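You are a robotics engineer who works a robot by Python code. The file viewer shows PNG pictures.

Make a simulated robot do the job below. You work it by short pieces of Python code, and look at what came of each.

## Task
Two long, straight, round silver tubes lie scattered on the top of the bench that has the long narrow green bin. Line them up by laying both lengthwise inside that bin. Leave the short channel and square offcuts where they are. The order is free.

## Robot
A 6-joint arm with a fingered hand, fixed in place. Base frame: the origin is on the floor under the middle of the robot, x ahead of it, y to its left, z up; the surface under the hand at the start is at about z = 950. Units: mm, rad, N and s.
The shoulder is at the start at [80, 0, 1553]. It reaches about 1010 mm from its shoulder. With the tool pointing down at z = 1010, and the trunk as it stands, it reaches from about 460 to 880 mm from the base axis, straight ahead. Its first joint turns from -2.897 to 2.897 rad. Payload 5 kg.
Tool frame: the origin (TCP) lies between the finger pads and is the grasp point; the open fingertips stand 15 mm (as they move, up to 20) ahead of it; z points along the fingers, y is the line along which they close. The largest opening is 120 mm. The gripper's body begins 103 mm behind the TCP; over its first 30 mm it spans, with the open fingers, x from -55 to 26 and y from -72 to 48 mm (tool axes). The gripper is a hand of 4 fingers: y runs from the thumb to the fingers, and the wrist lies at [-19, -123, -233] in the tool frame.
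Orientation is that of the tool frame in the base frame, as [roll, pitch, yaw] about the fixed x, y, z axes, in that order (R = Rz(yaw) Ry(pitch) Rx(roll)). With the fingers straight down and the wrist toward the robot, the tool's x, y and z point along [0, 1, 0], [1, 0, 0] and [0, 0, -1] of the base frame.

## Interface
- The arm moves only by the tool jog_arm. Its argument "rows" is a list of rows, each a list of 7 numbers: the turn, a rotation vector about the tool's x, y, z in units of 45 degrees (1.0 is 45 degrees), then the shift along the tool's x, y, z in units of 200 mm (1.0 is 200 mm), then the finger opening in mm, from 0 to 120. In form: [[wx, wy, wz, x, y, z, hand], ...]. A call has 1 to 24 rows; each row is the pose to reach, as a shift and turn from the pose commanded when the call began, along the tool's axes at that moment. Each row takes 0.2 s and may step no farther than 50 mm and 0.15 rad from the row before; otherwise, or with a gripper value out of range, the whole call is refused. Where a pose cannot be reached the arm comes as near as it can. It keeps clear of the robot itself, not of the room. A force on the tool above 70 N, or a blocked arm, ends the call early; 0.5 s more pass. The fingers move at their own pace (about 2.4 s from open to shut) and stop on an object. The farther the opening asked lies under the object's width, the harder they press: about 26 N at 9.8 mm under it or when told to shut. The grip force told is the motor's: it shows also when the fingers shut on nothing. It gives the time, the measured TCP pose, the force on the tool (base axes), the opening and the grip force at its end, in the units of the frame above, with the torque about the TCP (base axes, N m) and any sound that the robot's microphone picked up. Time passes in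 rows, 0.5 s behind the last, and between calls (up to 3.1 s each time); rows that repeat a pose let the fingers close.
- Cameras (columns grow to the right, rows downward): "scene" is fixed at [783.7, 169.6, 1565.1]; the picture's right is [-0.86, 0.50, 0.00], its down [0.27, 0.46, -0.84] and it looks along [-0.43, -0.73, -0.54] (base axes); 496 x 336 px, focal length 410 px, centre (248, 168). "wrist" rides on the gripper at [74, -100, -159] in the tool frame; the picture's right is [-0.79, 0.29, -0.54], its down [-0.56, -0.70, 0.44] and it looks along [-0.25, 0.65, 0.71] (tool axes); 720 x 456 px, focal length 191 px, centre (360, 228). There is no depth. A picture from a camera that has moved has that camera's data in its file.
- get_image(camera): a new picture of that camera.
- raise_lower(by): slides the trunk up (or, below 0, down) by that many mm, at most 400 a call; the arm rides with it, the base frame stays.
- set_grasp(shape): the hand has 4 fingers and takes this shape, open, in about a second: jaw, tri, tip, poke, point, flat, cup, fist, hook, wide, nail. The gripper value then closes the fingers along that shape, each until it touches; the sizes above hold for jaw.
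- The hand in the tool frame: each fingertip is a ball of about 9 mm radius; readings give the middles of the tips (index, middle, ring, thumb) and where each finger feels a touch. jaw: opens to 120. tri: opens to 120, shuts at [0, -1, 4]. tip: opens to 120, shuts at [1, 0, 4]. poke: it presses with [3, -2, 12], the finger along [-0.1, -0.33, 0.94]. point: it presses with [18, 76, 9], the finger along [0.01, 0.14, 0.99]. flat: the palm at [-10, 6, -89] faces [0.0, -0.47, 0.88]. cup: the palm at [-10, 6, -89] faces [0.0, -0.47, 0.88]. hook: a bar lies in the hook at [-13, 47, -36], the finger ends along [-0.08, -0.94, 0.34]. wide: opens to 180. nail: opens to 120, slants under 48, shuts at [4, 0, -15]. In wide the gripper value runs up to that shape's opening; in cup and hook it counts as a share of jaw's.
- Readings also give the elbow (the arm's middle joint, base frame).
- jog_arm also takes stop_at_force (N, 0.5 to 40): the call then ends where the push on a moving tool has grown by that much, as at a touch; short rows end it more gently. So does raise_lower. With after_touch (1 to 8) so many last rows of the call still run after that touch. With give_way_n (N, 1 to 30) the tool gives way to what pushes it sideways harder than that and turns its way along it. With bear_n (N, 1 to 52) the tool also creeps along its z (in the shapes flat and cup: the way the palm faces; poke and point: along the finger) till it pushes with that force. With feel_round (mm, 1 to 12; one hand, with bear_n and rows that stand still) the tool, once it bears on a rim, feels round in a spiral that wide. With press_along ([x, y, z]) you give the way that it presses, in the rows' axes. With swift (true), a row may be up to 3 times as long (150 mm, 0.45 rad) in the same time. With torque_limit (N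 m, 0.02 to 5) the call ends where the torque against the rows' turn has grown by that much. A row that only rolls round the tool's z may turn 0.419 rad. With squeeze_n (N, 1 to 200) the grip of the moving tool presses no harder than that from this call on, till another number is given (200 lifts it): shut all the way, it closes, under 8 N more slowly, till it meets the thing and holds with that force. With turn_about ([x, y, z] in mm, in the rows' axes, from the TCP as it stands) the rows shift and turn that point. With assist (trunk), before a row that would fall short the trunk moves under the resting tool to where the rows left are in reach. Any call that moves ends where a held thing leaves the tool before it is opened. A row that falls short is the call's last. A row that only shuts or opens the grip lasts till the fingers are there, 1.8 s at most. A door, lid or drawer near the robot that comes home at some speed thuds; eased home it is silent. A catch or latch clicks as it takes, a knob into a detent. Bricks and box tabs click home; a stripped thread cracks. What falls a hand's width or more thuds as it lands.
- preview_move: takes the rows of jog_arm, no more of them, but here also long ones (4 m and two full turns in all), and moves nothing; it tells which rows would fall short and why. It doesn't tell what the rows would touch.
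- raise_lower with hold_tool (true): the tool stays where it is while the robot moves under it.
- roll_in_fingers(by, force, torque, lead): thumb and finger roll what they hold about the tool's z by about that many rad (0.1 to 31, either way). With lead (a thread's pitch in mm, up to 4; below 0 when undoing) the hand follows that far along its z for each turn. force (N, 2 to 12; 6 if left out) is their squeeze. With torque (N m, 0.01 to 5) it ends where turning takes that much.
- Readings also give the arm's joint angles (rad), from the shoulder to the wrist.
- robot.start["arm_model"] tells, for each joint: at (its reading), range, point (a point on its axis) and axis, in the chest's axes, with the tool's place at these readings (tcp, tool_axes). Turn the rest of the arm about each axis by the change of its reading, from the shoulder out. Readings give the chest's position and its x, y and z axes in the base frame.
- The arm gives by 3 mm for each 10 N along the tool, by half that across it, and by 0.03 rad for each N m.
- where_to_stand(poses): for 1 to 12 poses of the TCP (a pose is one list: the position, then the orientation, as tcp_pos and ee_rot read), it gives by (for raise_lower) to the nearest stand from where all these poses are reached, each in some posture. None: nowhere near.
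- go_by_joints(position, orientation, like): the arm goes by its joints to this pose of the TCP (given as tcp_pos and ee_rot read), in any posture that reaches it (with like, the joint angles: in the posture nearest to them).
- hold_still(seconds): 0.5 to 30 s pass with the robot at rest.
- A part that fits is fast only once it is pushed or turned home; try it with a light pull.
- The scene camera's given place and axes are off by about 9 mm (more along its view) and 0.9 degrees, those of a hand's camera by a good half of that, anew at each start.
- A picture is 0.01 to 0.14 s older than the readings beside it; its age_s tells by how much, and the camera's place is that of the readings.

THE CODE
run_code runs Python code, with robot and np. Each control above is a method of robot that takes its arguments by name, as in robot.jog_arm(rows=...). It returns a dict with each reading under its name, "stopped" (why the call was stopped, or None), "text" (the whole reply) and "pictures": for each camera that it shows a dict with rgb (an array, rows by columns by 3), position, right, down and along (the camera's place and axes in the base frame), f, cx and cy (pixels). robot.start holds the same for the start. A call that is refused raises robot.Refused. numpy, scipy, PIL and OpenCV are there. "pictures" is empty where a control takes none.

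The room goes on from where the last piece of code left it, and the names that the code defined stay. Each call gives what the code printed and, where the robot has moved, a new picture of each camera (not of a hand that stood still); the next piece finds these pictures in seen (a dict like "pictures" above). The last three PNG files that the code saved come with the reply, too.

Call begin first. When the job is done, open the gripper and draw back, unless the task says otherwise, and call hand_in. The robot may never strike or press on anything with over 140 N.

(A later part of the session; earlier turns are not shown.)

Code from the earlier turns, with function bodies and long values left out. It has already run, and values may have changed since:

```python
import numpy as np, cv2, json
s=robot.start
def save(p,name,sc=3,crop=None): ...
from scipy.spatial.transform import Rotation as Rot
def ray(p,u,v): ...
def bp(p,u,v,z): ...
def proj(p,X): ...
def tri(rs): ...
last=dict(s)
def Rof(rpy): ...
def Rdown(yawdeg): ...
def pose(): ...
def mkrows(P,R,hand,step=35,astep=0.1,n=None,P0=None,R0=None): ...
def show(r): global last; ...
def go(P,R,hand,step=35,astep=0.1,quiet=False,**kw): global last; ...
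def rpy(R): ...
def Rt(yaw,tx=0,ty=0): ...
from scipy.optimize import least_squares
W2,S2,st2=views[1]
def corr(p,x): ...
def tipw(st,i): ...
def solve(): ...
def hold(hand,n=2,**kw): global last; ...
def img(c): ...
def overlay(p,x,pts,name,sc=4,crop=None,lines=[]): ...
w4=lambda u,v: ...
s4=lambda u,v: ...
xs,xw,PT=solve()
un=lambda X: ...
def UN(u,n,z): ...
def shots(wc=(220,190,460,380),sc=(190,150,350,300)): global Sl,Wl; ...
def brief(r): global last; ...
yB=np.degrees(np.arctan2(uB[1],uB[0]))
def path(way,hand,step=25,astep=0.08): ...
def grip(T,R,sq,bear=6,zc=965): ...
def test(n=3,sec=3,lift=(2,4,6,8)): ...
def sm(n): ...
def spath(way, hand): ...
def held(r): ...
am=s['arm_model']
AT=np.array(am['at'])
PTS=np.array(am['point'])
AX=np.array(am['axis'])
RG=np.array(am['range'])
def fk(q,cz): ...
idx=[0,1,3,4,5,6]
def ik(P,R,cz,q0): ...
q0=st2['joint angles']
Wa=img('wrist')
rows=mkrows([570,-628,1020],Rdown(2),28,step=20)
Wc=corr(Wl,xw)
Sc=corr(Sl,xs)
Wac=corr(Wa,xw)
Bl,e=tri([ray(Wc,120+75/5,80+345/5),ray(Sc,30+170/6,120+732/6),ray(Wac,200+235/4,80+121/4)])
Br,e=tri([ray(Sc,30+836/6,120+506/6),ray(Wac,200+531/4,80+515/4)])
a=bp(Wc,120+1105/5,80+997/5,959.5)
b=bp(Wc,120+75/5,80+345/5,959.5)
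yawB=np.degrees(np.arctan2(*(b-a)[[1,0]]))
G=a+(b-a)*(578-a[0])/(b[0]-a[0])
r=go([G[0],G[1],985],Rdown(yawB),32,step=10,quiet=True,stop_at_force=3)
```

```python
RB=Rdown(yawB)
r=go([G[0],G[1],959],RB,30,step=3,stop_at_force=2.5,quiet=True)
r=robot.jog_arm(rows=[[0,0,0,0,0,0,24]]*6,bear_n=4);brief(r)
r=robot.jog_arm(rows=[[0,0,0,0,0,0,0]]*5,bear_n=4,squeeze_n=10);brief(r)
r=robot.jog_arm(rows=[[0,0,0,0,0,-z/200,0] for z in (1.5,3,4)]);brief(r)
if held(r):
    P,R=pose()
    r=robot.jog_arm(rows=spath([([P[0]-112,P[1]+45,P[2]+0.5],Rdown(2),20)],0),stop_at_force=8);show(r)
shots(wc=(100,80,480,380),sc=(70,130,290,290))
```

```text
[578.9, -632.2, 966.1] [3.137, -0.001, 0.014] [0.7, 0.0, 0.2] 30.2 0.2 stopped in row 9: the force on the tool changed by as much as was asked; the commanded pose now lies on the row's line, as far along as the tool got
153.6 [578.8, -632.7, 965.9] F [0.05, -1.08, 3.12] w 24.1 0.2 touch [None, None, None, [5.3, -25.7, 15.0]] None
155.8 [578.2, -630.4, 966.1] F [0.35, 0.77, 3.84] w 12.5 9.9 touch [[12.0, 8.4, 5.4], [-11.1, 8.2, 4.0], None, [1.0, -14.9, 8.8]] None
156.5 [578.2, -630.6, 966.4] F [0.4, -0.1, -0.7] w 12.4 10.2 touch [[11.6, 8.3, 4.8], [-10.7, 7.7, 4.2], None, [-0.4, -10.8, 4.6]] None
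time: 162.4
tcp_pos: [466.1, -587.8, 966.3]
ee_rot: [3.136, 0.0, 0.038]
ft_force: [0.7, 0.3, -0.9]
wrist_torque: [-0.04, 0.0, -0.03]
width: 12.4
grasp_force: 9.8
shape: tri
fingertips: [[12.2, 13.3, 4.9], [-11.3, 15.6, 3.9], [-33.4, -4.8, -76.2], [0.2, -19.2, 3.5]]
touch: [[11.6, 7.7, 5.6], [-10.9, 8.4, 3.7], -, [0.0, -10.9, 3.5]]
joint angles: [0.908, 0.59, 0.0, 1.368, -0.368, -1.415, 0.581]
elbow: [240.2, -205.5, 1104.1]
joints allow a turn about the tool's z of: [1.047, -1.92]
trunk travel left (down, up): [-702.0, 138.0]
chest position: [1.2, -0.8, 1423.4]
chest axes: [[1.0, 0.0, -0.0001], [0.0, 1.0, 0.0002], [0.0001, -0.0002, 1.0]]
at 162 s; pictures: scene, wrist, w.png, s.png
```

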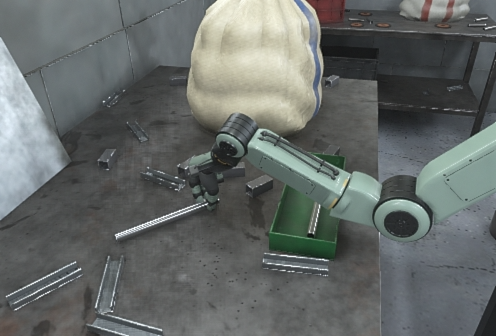

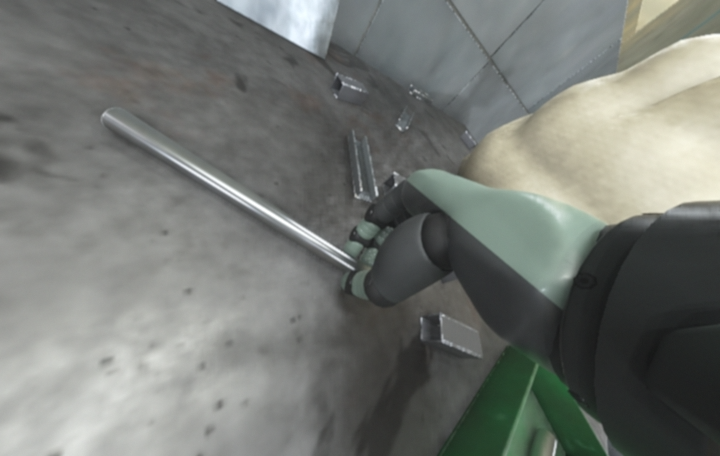

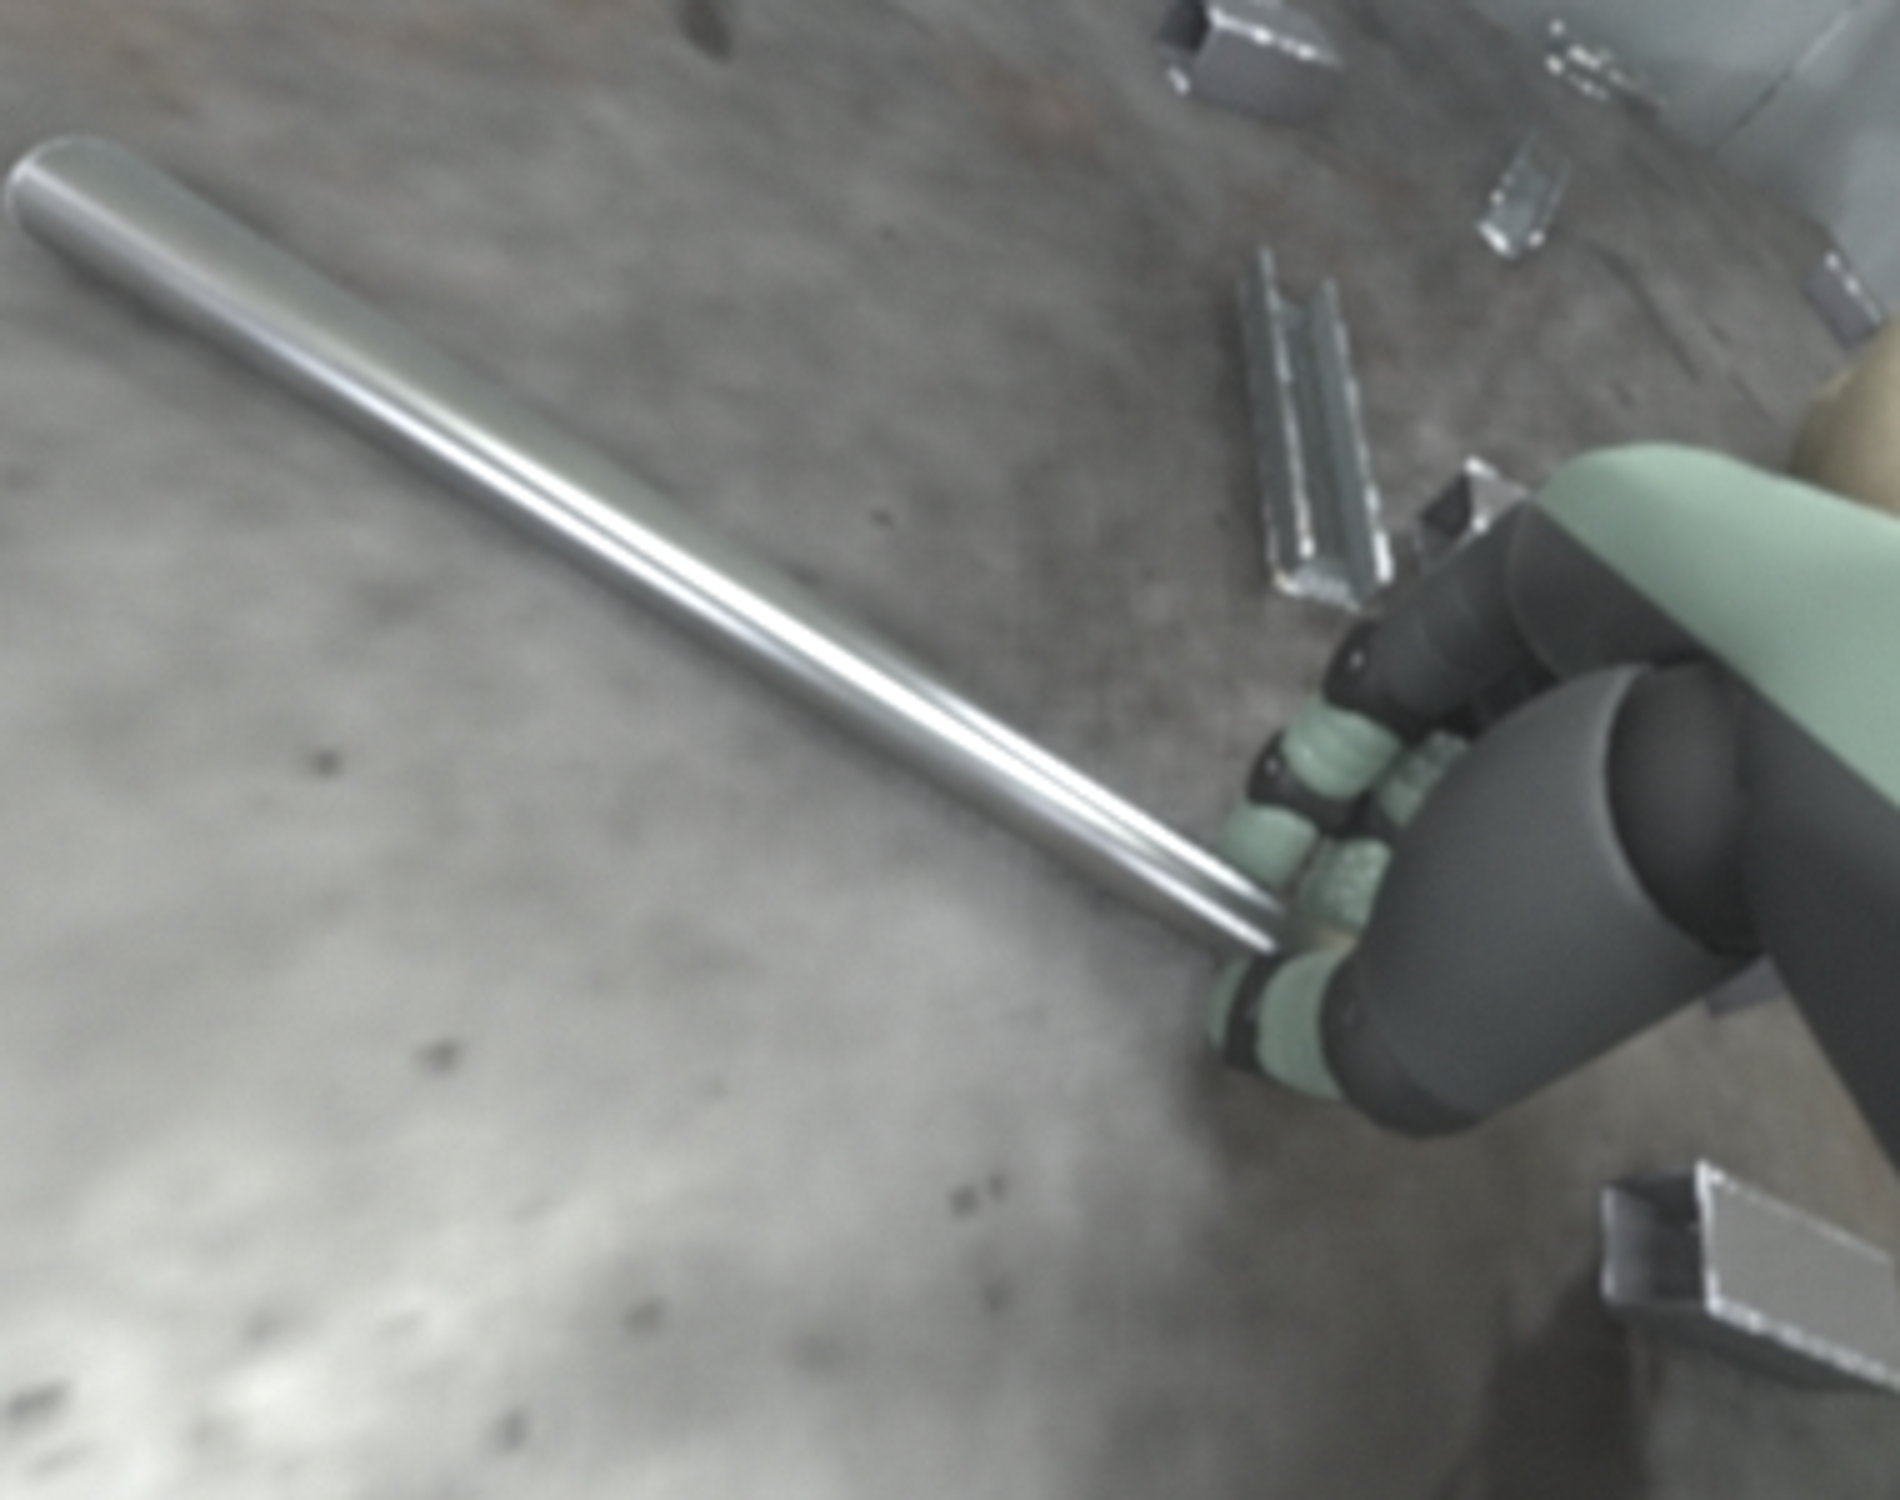

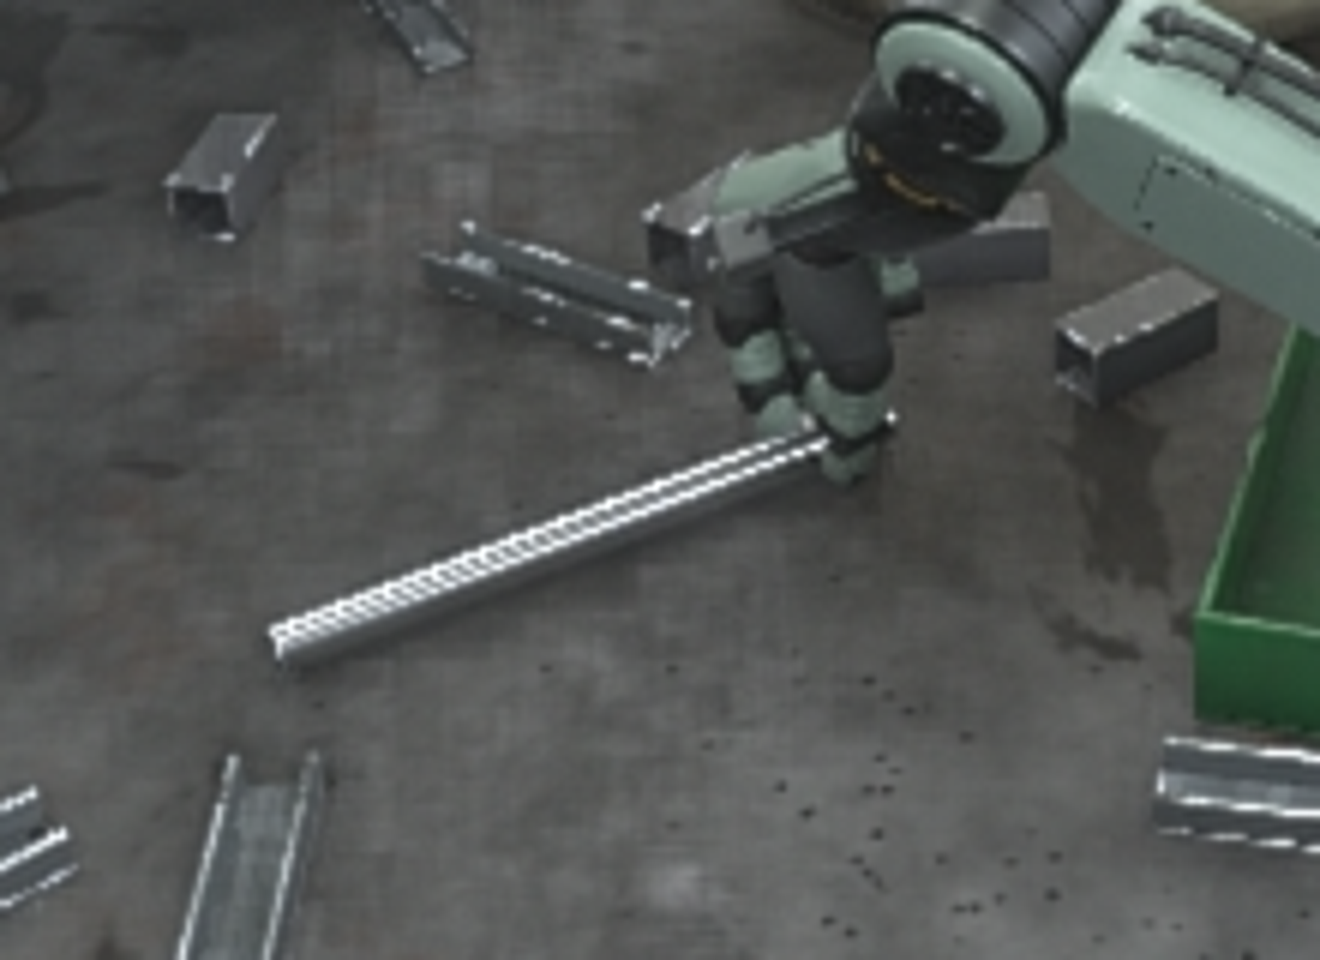

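```python
r=hold(28,4);brief(r)
P,R=pose()
r=robot.jog_arm(rows=spath([(P+[0,0,50],R,6),([566,-586,1010],Rdown(0),8)],28));brief(r)
shots(wc=(190,150,470,370),sc=(90,140,250,270))
```

```text
164.3 [466.2, -587.8, 966.6] F [-0.02, -0.15, -0.35] w 25.9 0.0 touch None None
167.4 [566.0, -587.0, 1009.4] F [0.3, 0.5, 0.4] w 25.9 0.0 touch None None
at 167 s; pictures: scene, wrist, w.png, s.png
```

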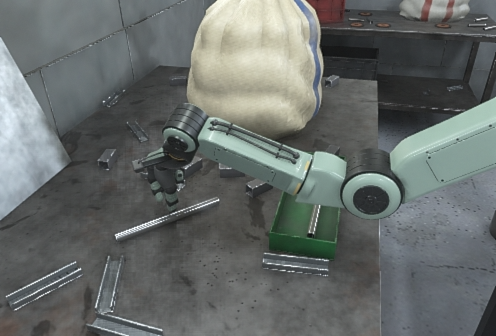

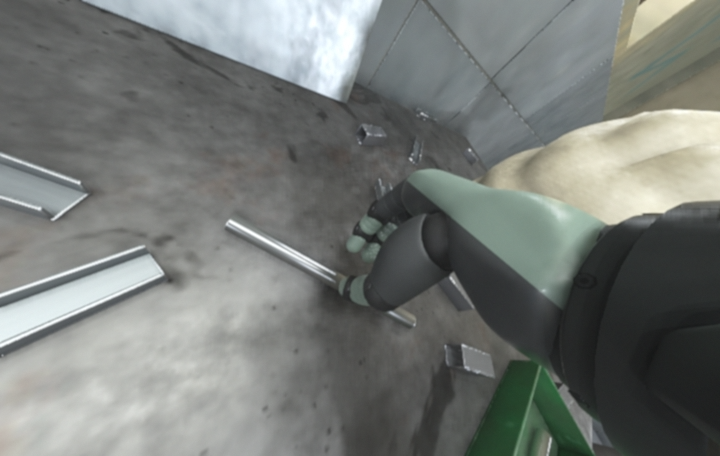

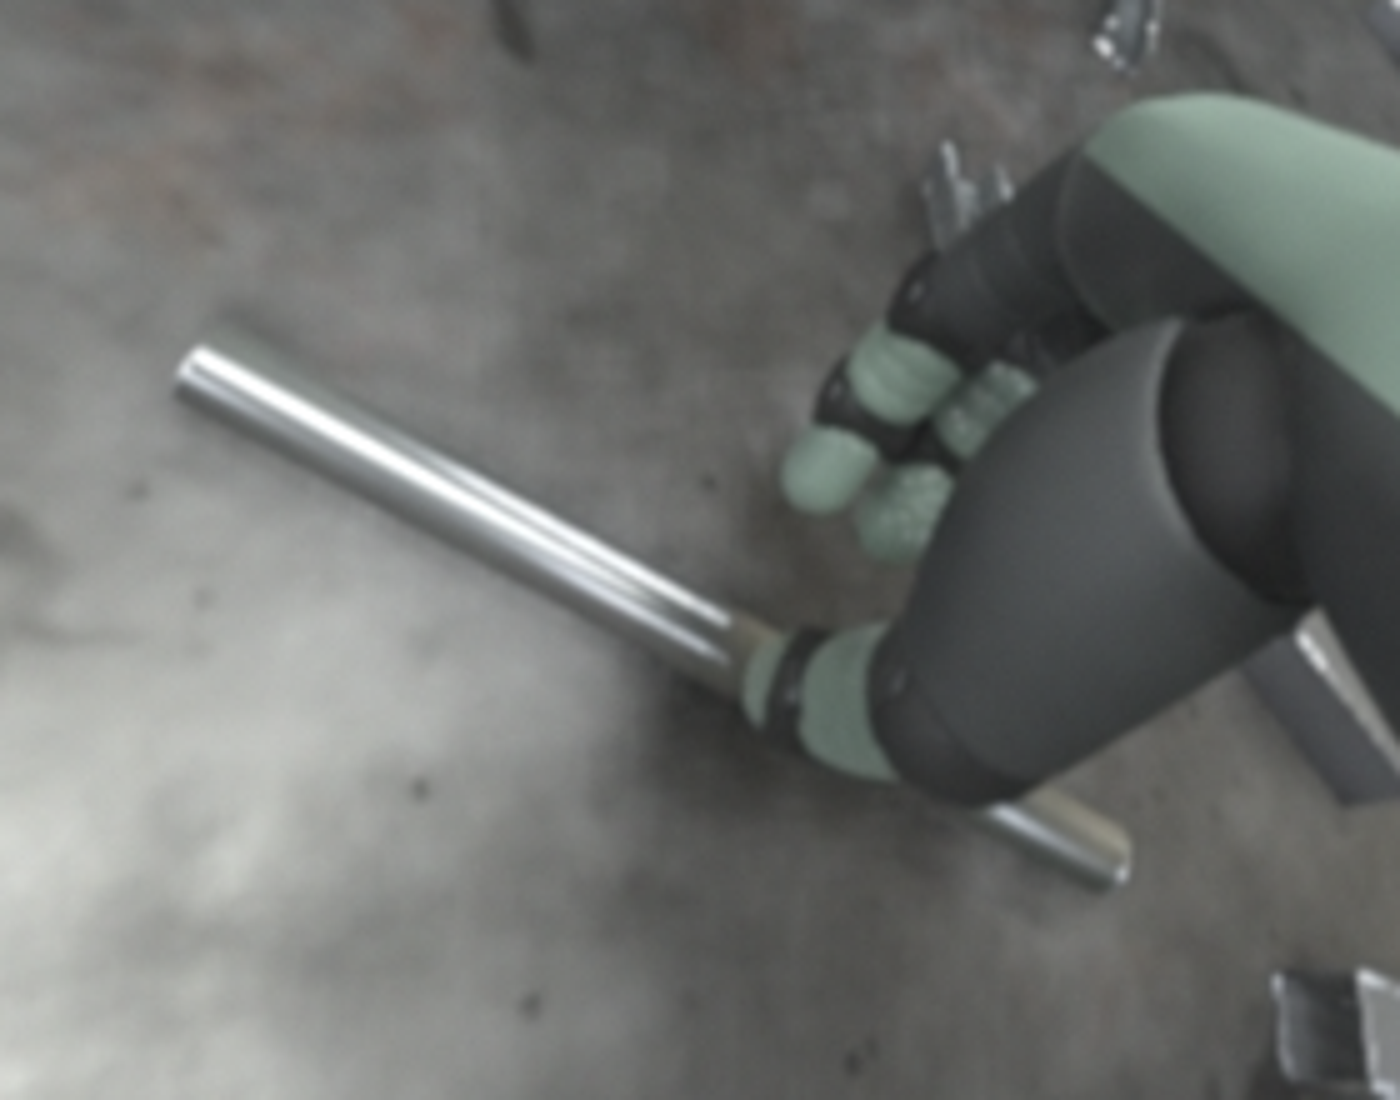

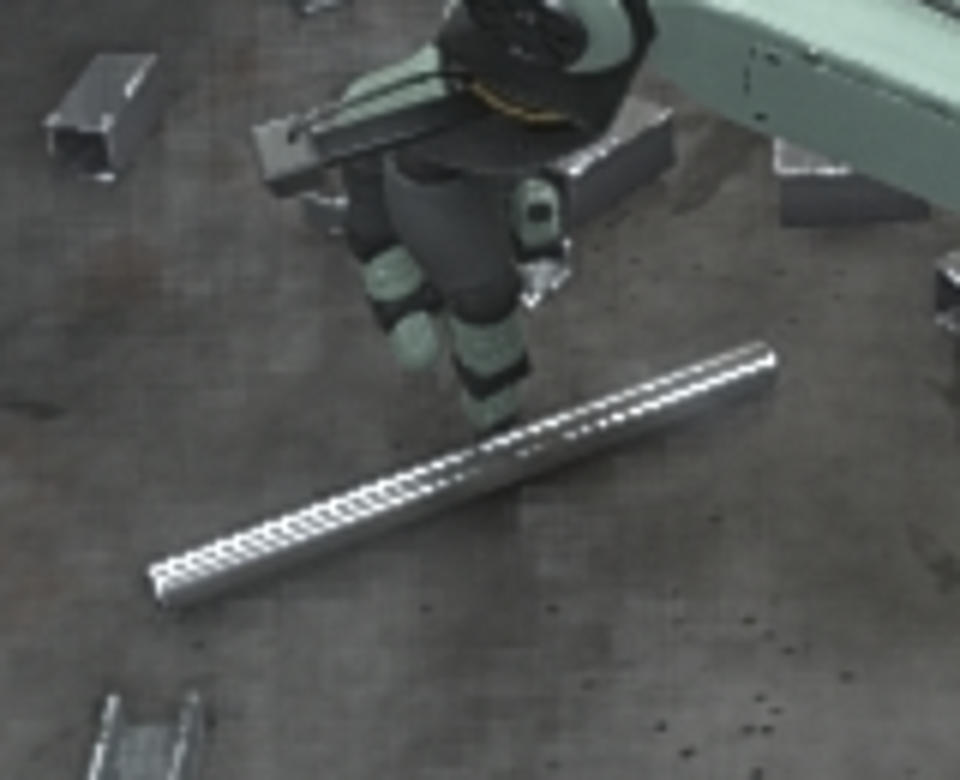

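```python
Wc=corr(Wl,xw);Sc=corr(Sl,xs)
N,e=tri([ray(Wc,190+198/5,150+366/5),ray(Sc,90+157/6,140+588/6)]);print(N,e)
F,e=tri([ray(Wc,190+1121/5,150+858/5),ray(Sc,90+770/6,140+361/6)]);print(F,e,np.linalg.norm(N-F))
N2=bp(Wc,190+198/5,150+366/5,959.5);F2=bp(Wc,190+1121/5,150+858/5,959.5);print(N2,F2,(N2+F2)/2)
C=(N+F)/2;yaw=np.degrees(np.arctan2(*(N2-F2)[[1,0]]));print(C,yaw)
T=np.array([C[0]+0.5,(C[1]+(N2+F2)[1]/2)/2])
grip(T,Rdown(yaw),6.5)
ims=test(n=2,sec=2,lift=(2,4,7,10))
save(img('scene'),'s.png',6,(90,140,250,270))
```

```text
[ 693.1 -573.5  962.7] [0.2, 0.2]
[ 431.9 -588.7  957.2] [1.5, 1.5] 261.71068582801604
[ 694.2 -575.   959.5] [ 432.1 -588.6  959.5] [ 563.1 -581.8  959.5]
[ 562.5 -581.1  960. ] 2.966394667250617
[563.6, -579.8, 979.8] [3.14, -0.004, 0.048] [-0.2, -0.1, 0.8] 25.9 0.0 None
[563.1, -582.4, 966.3] [-3.14, 0.002, 0.054] [0.1, -0.3, 0.5] 28.6 0.1 stopped in row 7: the force on the tool changed by as much as was asked; the commanded pose now lies on the row's line, as far along as the tool got
172.6 [563.0, -582.6, 965.9] F [-0.39, -0.57, 6.16] w 18.9 0.7 touch [[12.7, 18.2, 13.7], None, None, [4.9, -22.1, 14.4]] None
174.1 [562.9, -580.8, 964.9] F [-0.65, 0.73, 6.33] w 16.2 6.5 touch [[12.1, 8.9, 4.9], [-11.5, 8.7, 5.1], None, [2.2, -16.1, 9.4]] None
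[[10.4, 16.1, 4.8], [-10.5, 16.5, 5.3], [-33.2, -6.3, -76.9], [0.0, -18.1, 2.6]]
175.2 [562.5, -581.0, 970.9] F [-0.8, -1.1, -1.6] w 16.1 6.6 touch [[11.4, 8.9, 5.8], [-11.6, 8.7, 4.5], None, [0.4, -9.0, 2.7]] None
177.2 [562.6, -581.2, 970.9] F [-0.08, -0.01, -1.55] w 16.1 6.4 touch [[10.9, 9.2, 4.8], [-11.3, 9.4, 4.3], None, [0.5, -10.1, 2.4]] None
179.2 [562.6, -581.2, 970.8] F [0.01, 0.02, -1.64] w 16.1 6.7 touch [[11.0, 8.9, 5.2], [-10.8, 8.0, 5.1], None, [0.3, -10.0, 3.6]] None
[[10.4, 16.1, 4.8], [-10.5, 16.5, 5.3], [-32.3, -4.8, -77.0], [0.0, -18.1, 2.6]]
at 179 s; pictures: scene, wrist, creep.png, s.png
```

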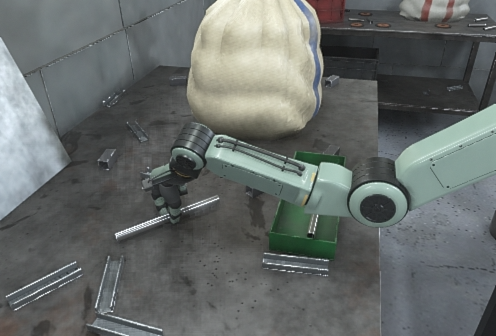

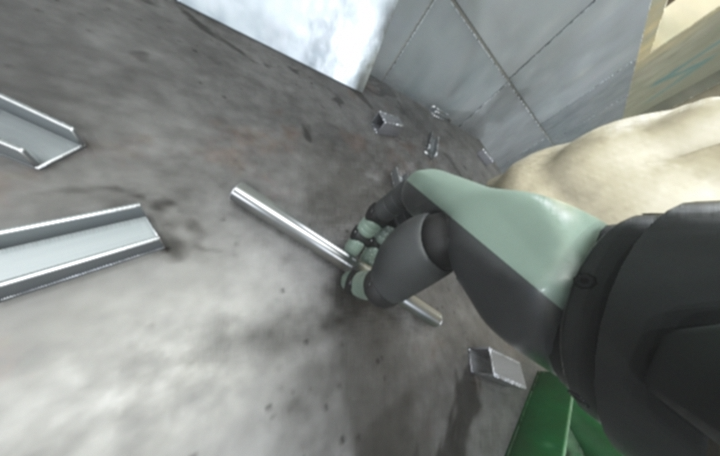

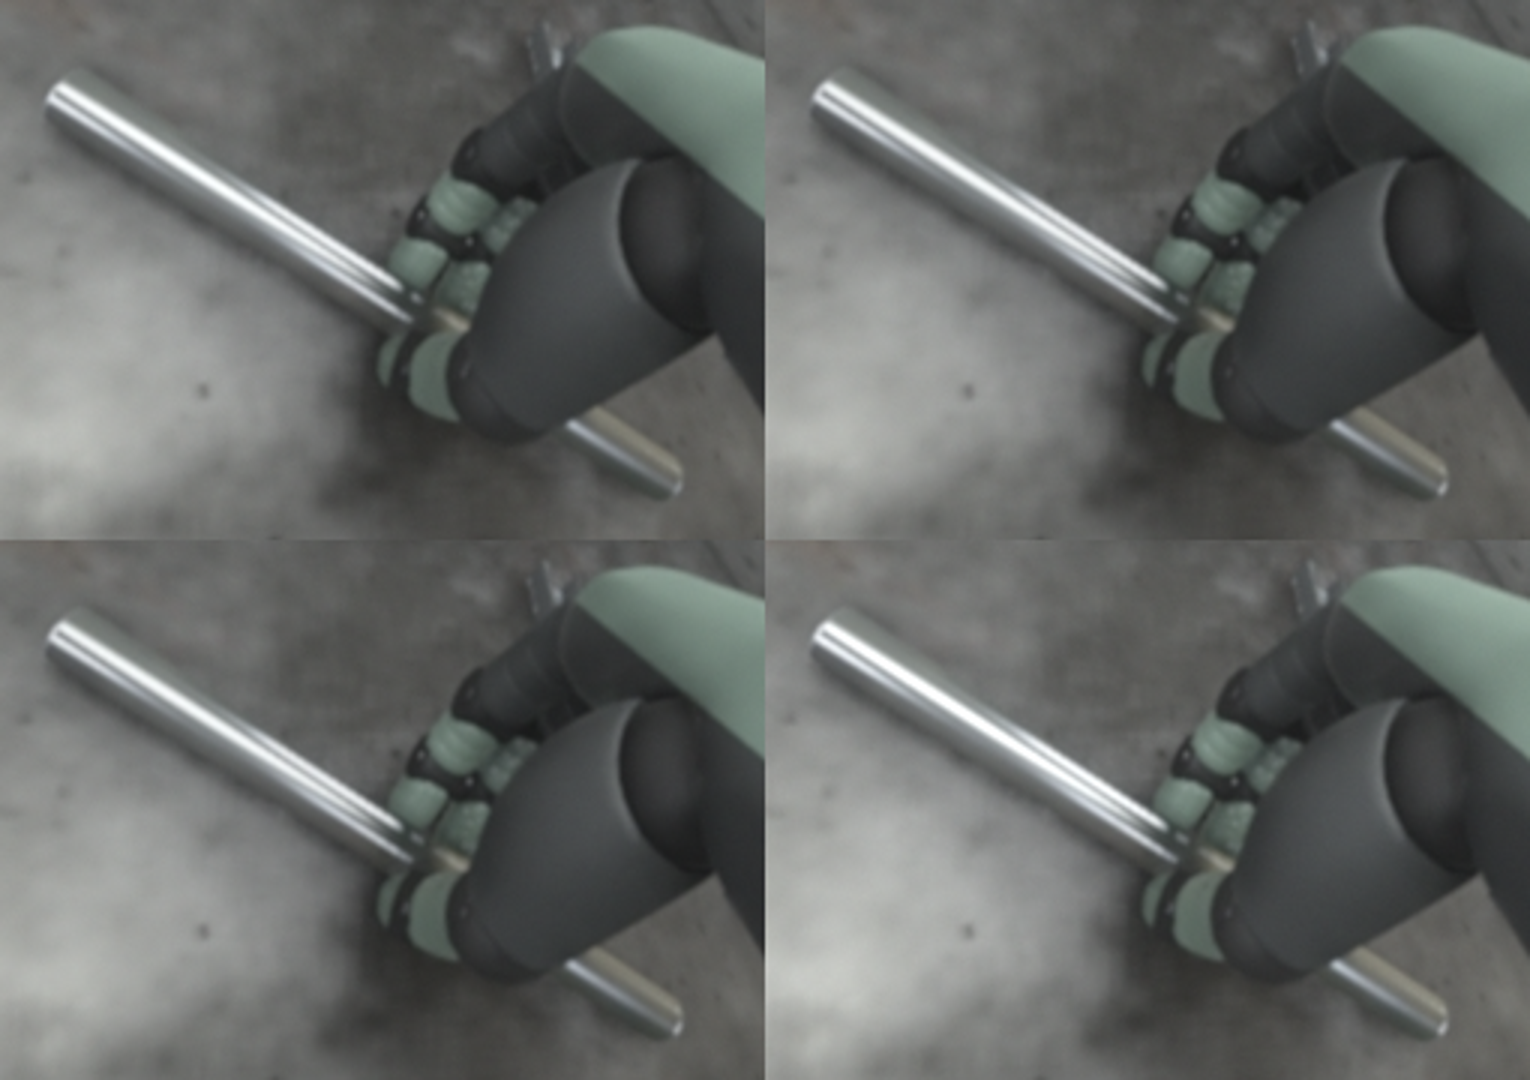

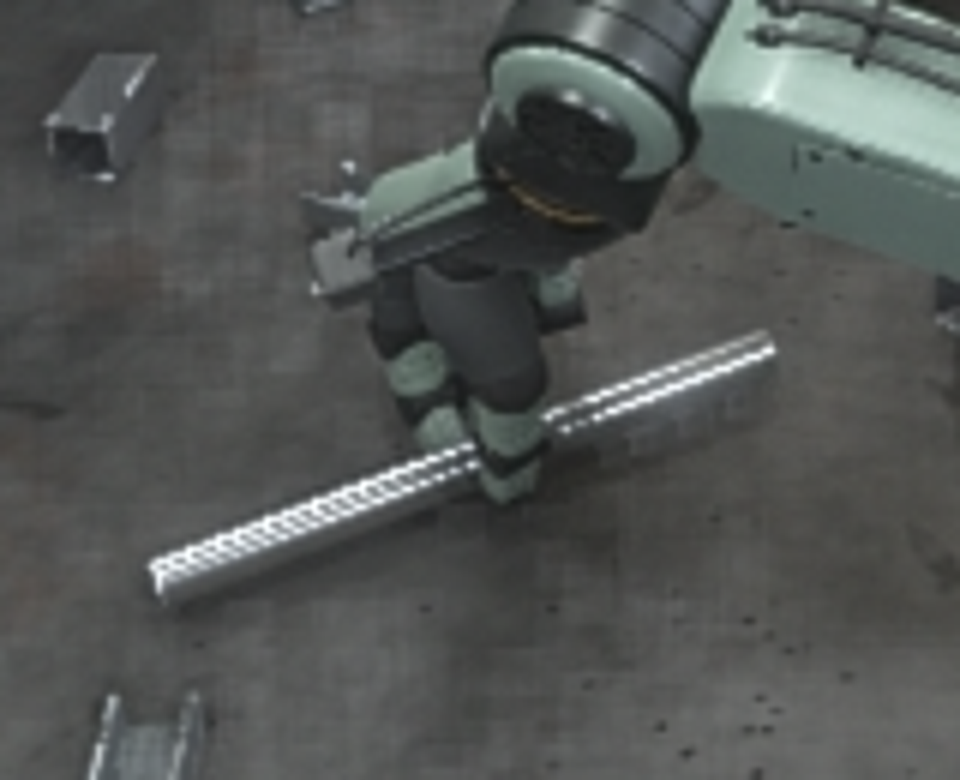

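```python
P,R=pose()
r=robot.jog_arm(rows=spath([(P+[0,0,14],R,4)],0));brief(r)
ok=held(r) and r['width']>14.5
if ok:
    P,R=pose()
    r=robot.jog_arm(rows=spath([([P[0]-5,P[1],1030],R,6)],0));brief(r)
    ok=held(r)
if ok:
    rows=spath([(UN(-180,-51,1030),Rdown(yB),23)],0)
    r=robot.jog_arm(rows=rows);brief(r);print(un(pose()[0]),r['elbow'])
    if held(r):
        Wm=img('wrist');save(Wm,'wm.png',2)
        r=robot.jog_arm(rows=spath([(UN(-180,-51,980),Rdown(yB),8)],0),stop_at_force=4);brief(r)
        if not r['stopped']:
            r=go(UN(-180,-51,963),Rdown(yB),0,step=2.5,stop_at_force=3)
print(un(pose()[0]))
shots(wc=(150,130,520,420),sc=(230,90,400,280))
```

```text
180.4 [562.9, -580.8, 985.3] F [0.6, -0.1, -1.4] w 16.1 6.6 touch [[11.3, 8.4, 6.2], [-10.5, 7.9, 5.1], None, [1.2, -10.2, 2.9]] None
181.9 [557.6, -581.2, 1030.0] F [-1.1, -0.5, -1.6] w 16.1 6.5 touch [[11.2, 9.3, 4.6], [-11.8, 8.0, 5.5], None, [0.5, -10.1, 2.9]] None
186.8 [251.5, -469.6, 1030.3] F [0.6, 0.6, -1.7] w 15.0 6.0 touch [[11.0, 9.7, 5.0], [-11.2, 9.2, 4.4], None, [0.9, -9.9, 2.8]] None
[-180.4  -51.5 1030.3] [106.1, -139.6, 1038.6]
189.8 [253.0, -468.9, 981.2] F [-0.5, 1.0, -0.1] w 14.3 6.8 touch [[11.1, 9.1, 4.3], [-11.8, 9.1, 4.3], None, [0.5, -10.7, 3.9]] stopped in row 8: the force on the tool changed by as much as was asked; the commanded pose now lies on the row's line, as far along as the tool got
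[-178.9  -51.   981.2]
at 190 s; pictures: scene, wrist, wm.png, w.png, s.png
```

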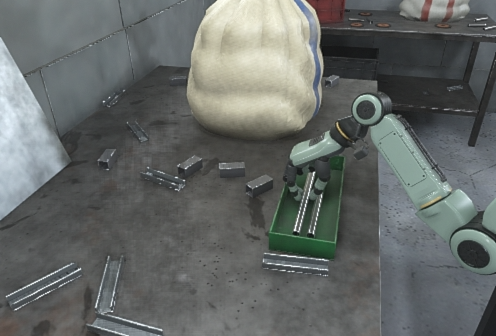

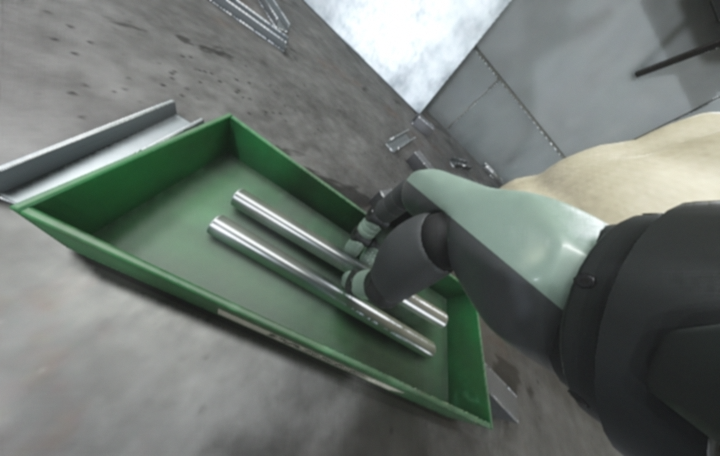

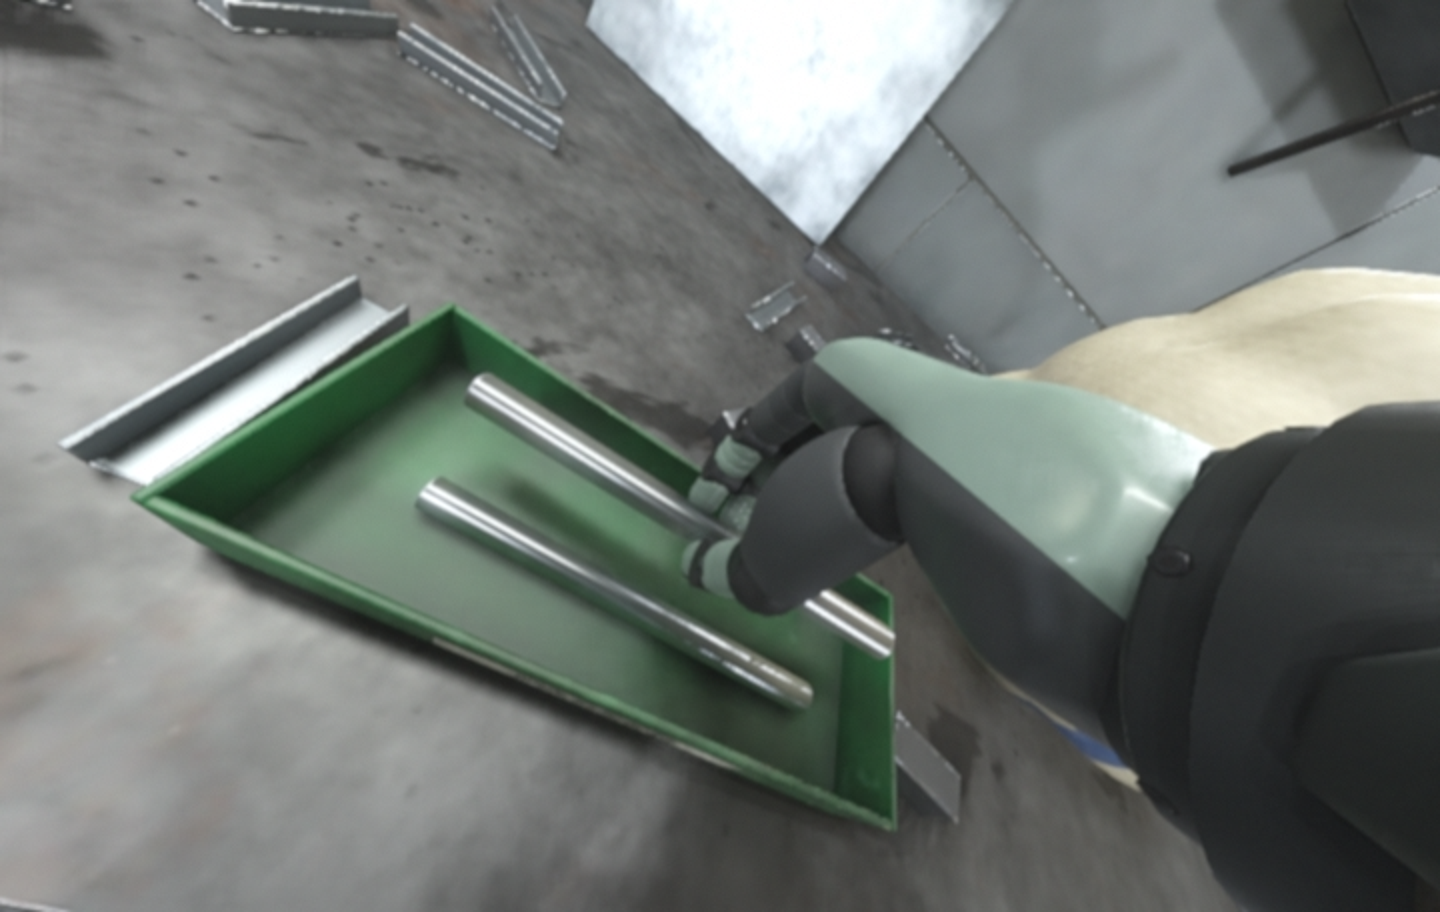

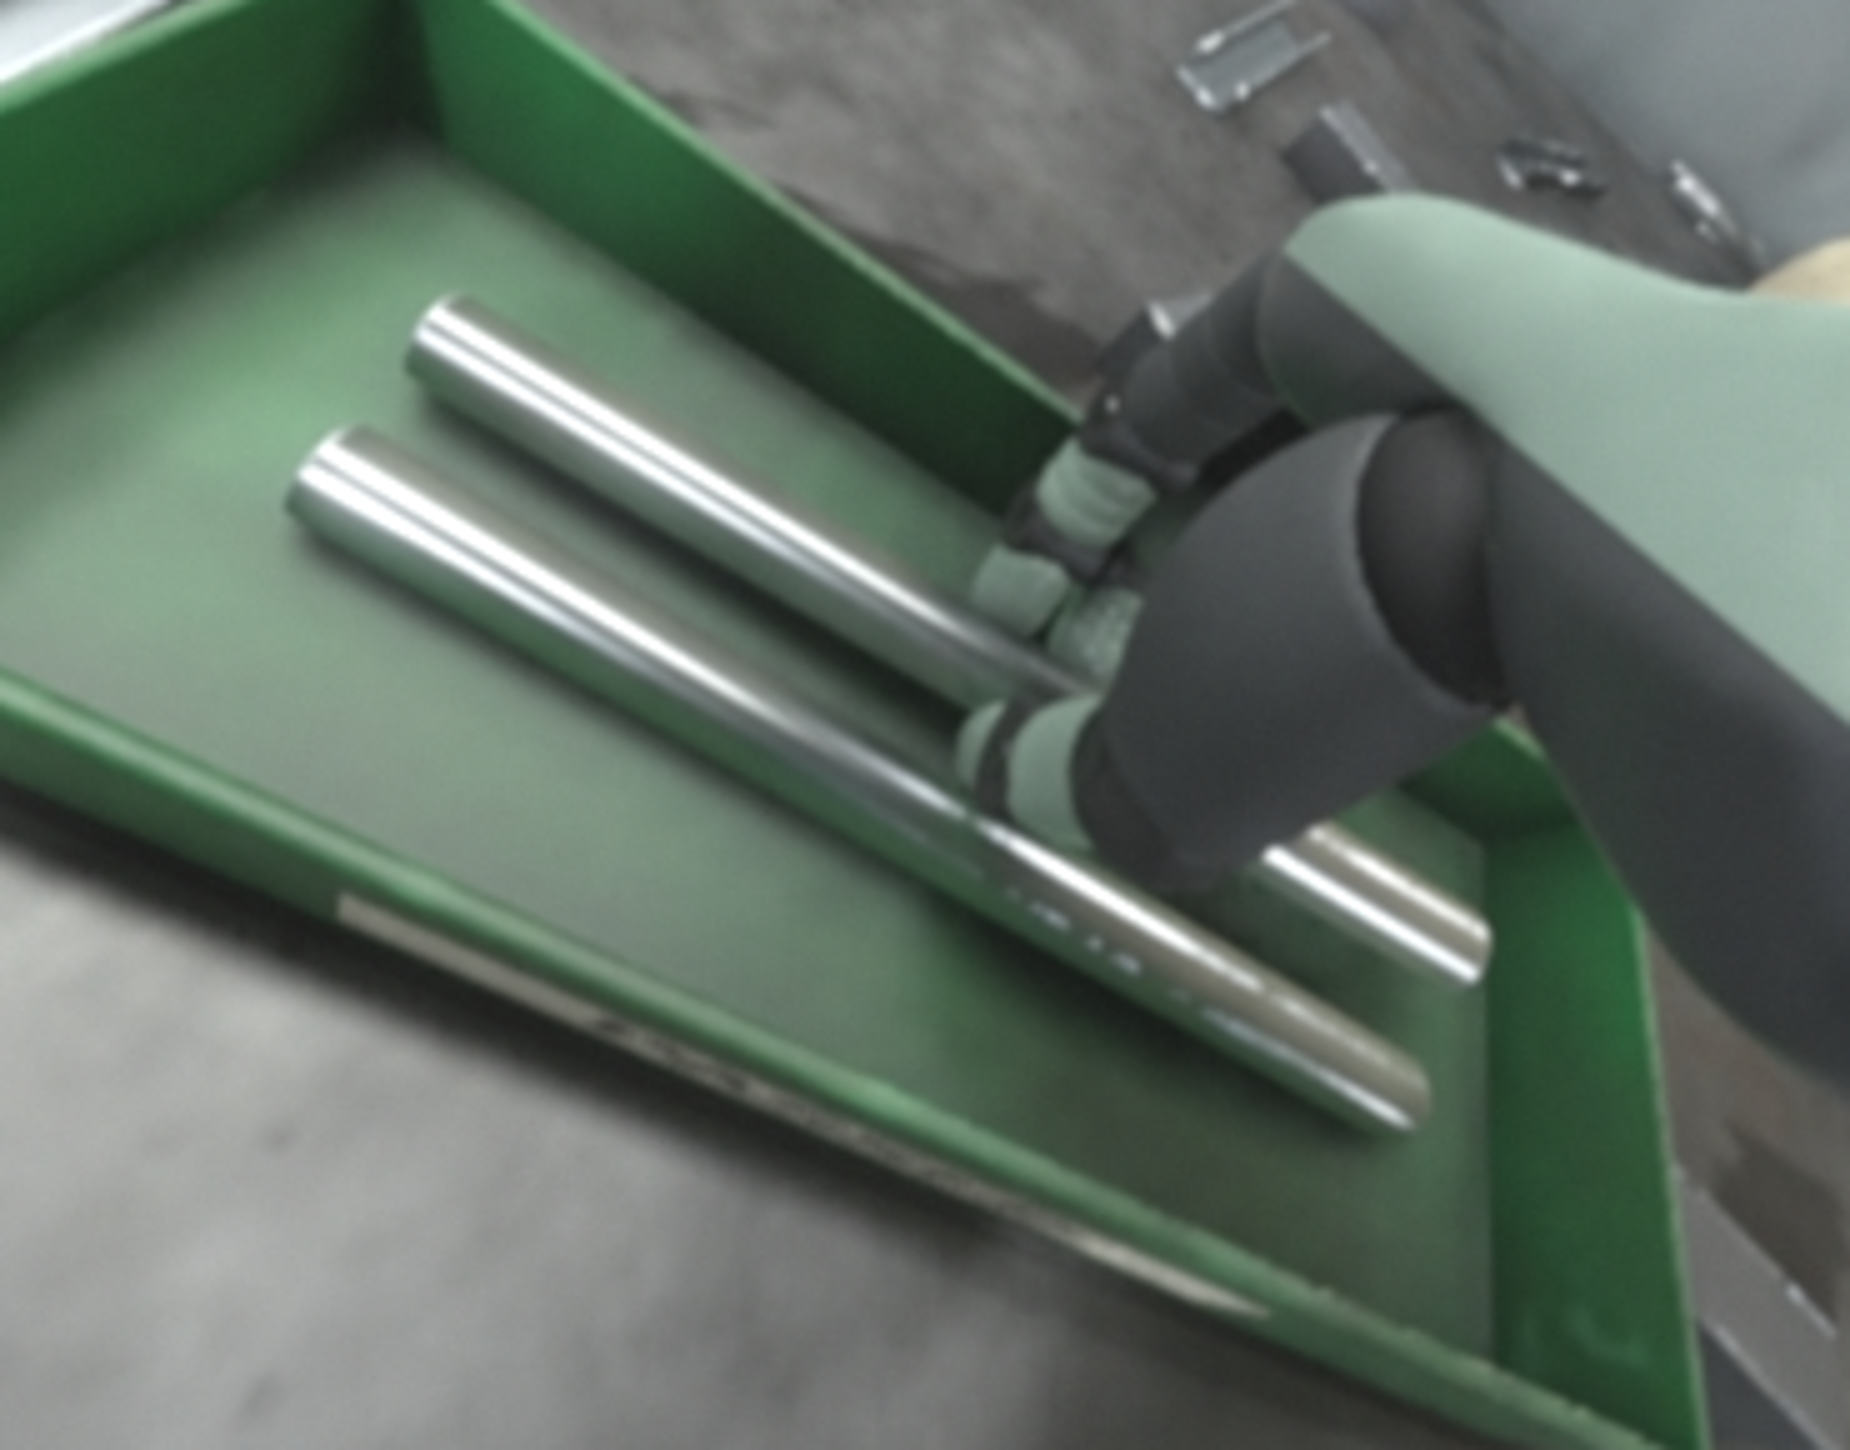

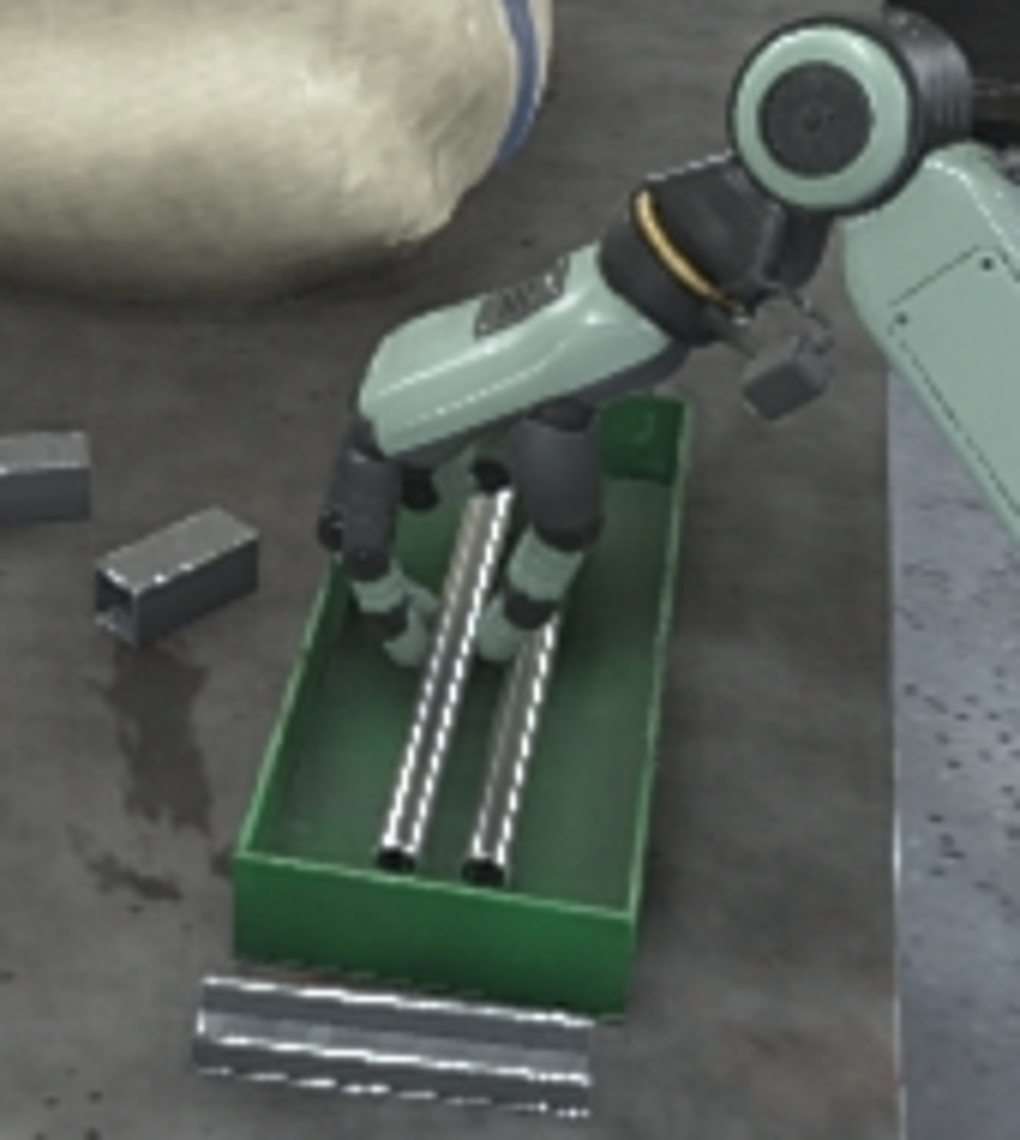

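```python
r=go(UN(-179,-56,981),Rdown(yB),0,step=2.5,quiet=True)
r=go(UN(-179,-57,964),Rdown(yB),0,step=2.5,stop_at_force=3.5)
print(un(pose()[0]))
shots(wc=(150,130,520,420),sc=(230,90,400,280))
```

```text
[249.2, -466.4, 981.6] [-3.137, -0.006, 0.782] [0.6, -0.5, -1.4] 15.5 6.9 None
time: 192.8
tcp_pos: [249.1, -464.7, 971.3]
ee_rot: [3.139, -0.005, 0.78]
ft_force: [-0.7, -0.6, -1.9]
wrist_torque: [-0.01, -0.01, 0.04]
width: 15.9
grasp_force: 6.4
shape: tri
fingertips: [[10.2, 17.2, 4.6], [-10.5, 16.5, 5.3], [-32.3, -4.8, -77.0], [-0.2, -17.9, 2.6]]
touch: [[11.6, 9.3, 3.6], [-11.0, 9.2, 4.6], -, [-0.2, -9.7, 2.7]]
joint angles: [1.4, 0.162, 0.0, 2.066, 0.358, -1.669, -0.469]
elbow: [97.4, -101.4, 1027.2]
joints allow a turn about the tool's z of: [1.571, -0.873]
trunk travel left (down, up): [-702.0, 138.0]
chest position: [0.2, -0.8, 1423.4]
chest axes: [[1.0, 0.0, 0.0002], [0.0, 1.0, 0.0002], [-0.0002, -0.0002, 1.0]]
stopped in row 7: the force on the tool changed by as much as was asked; the commanded pose now lies on the row's line, as far along as the tool got
STOPPED stopped in row 7: the force on the tool changed by as much as was asked; the commanded pose now lies on the row's line, as far along as the tool got
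[-178.7  -56.7  971.3]
at 193 s; pictures: scene, wrist, w.png, s.png
```

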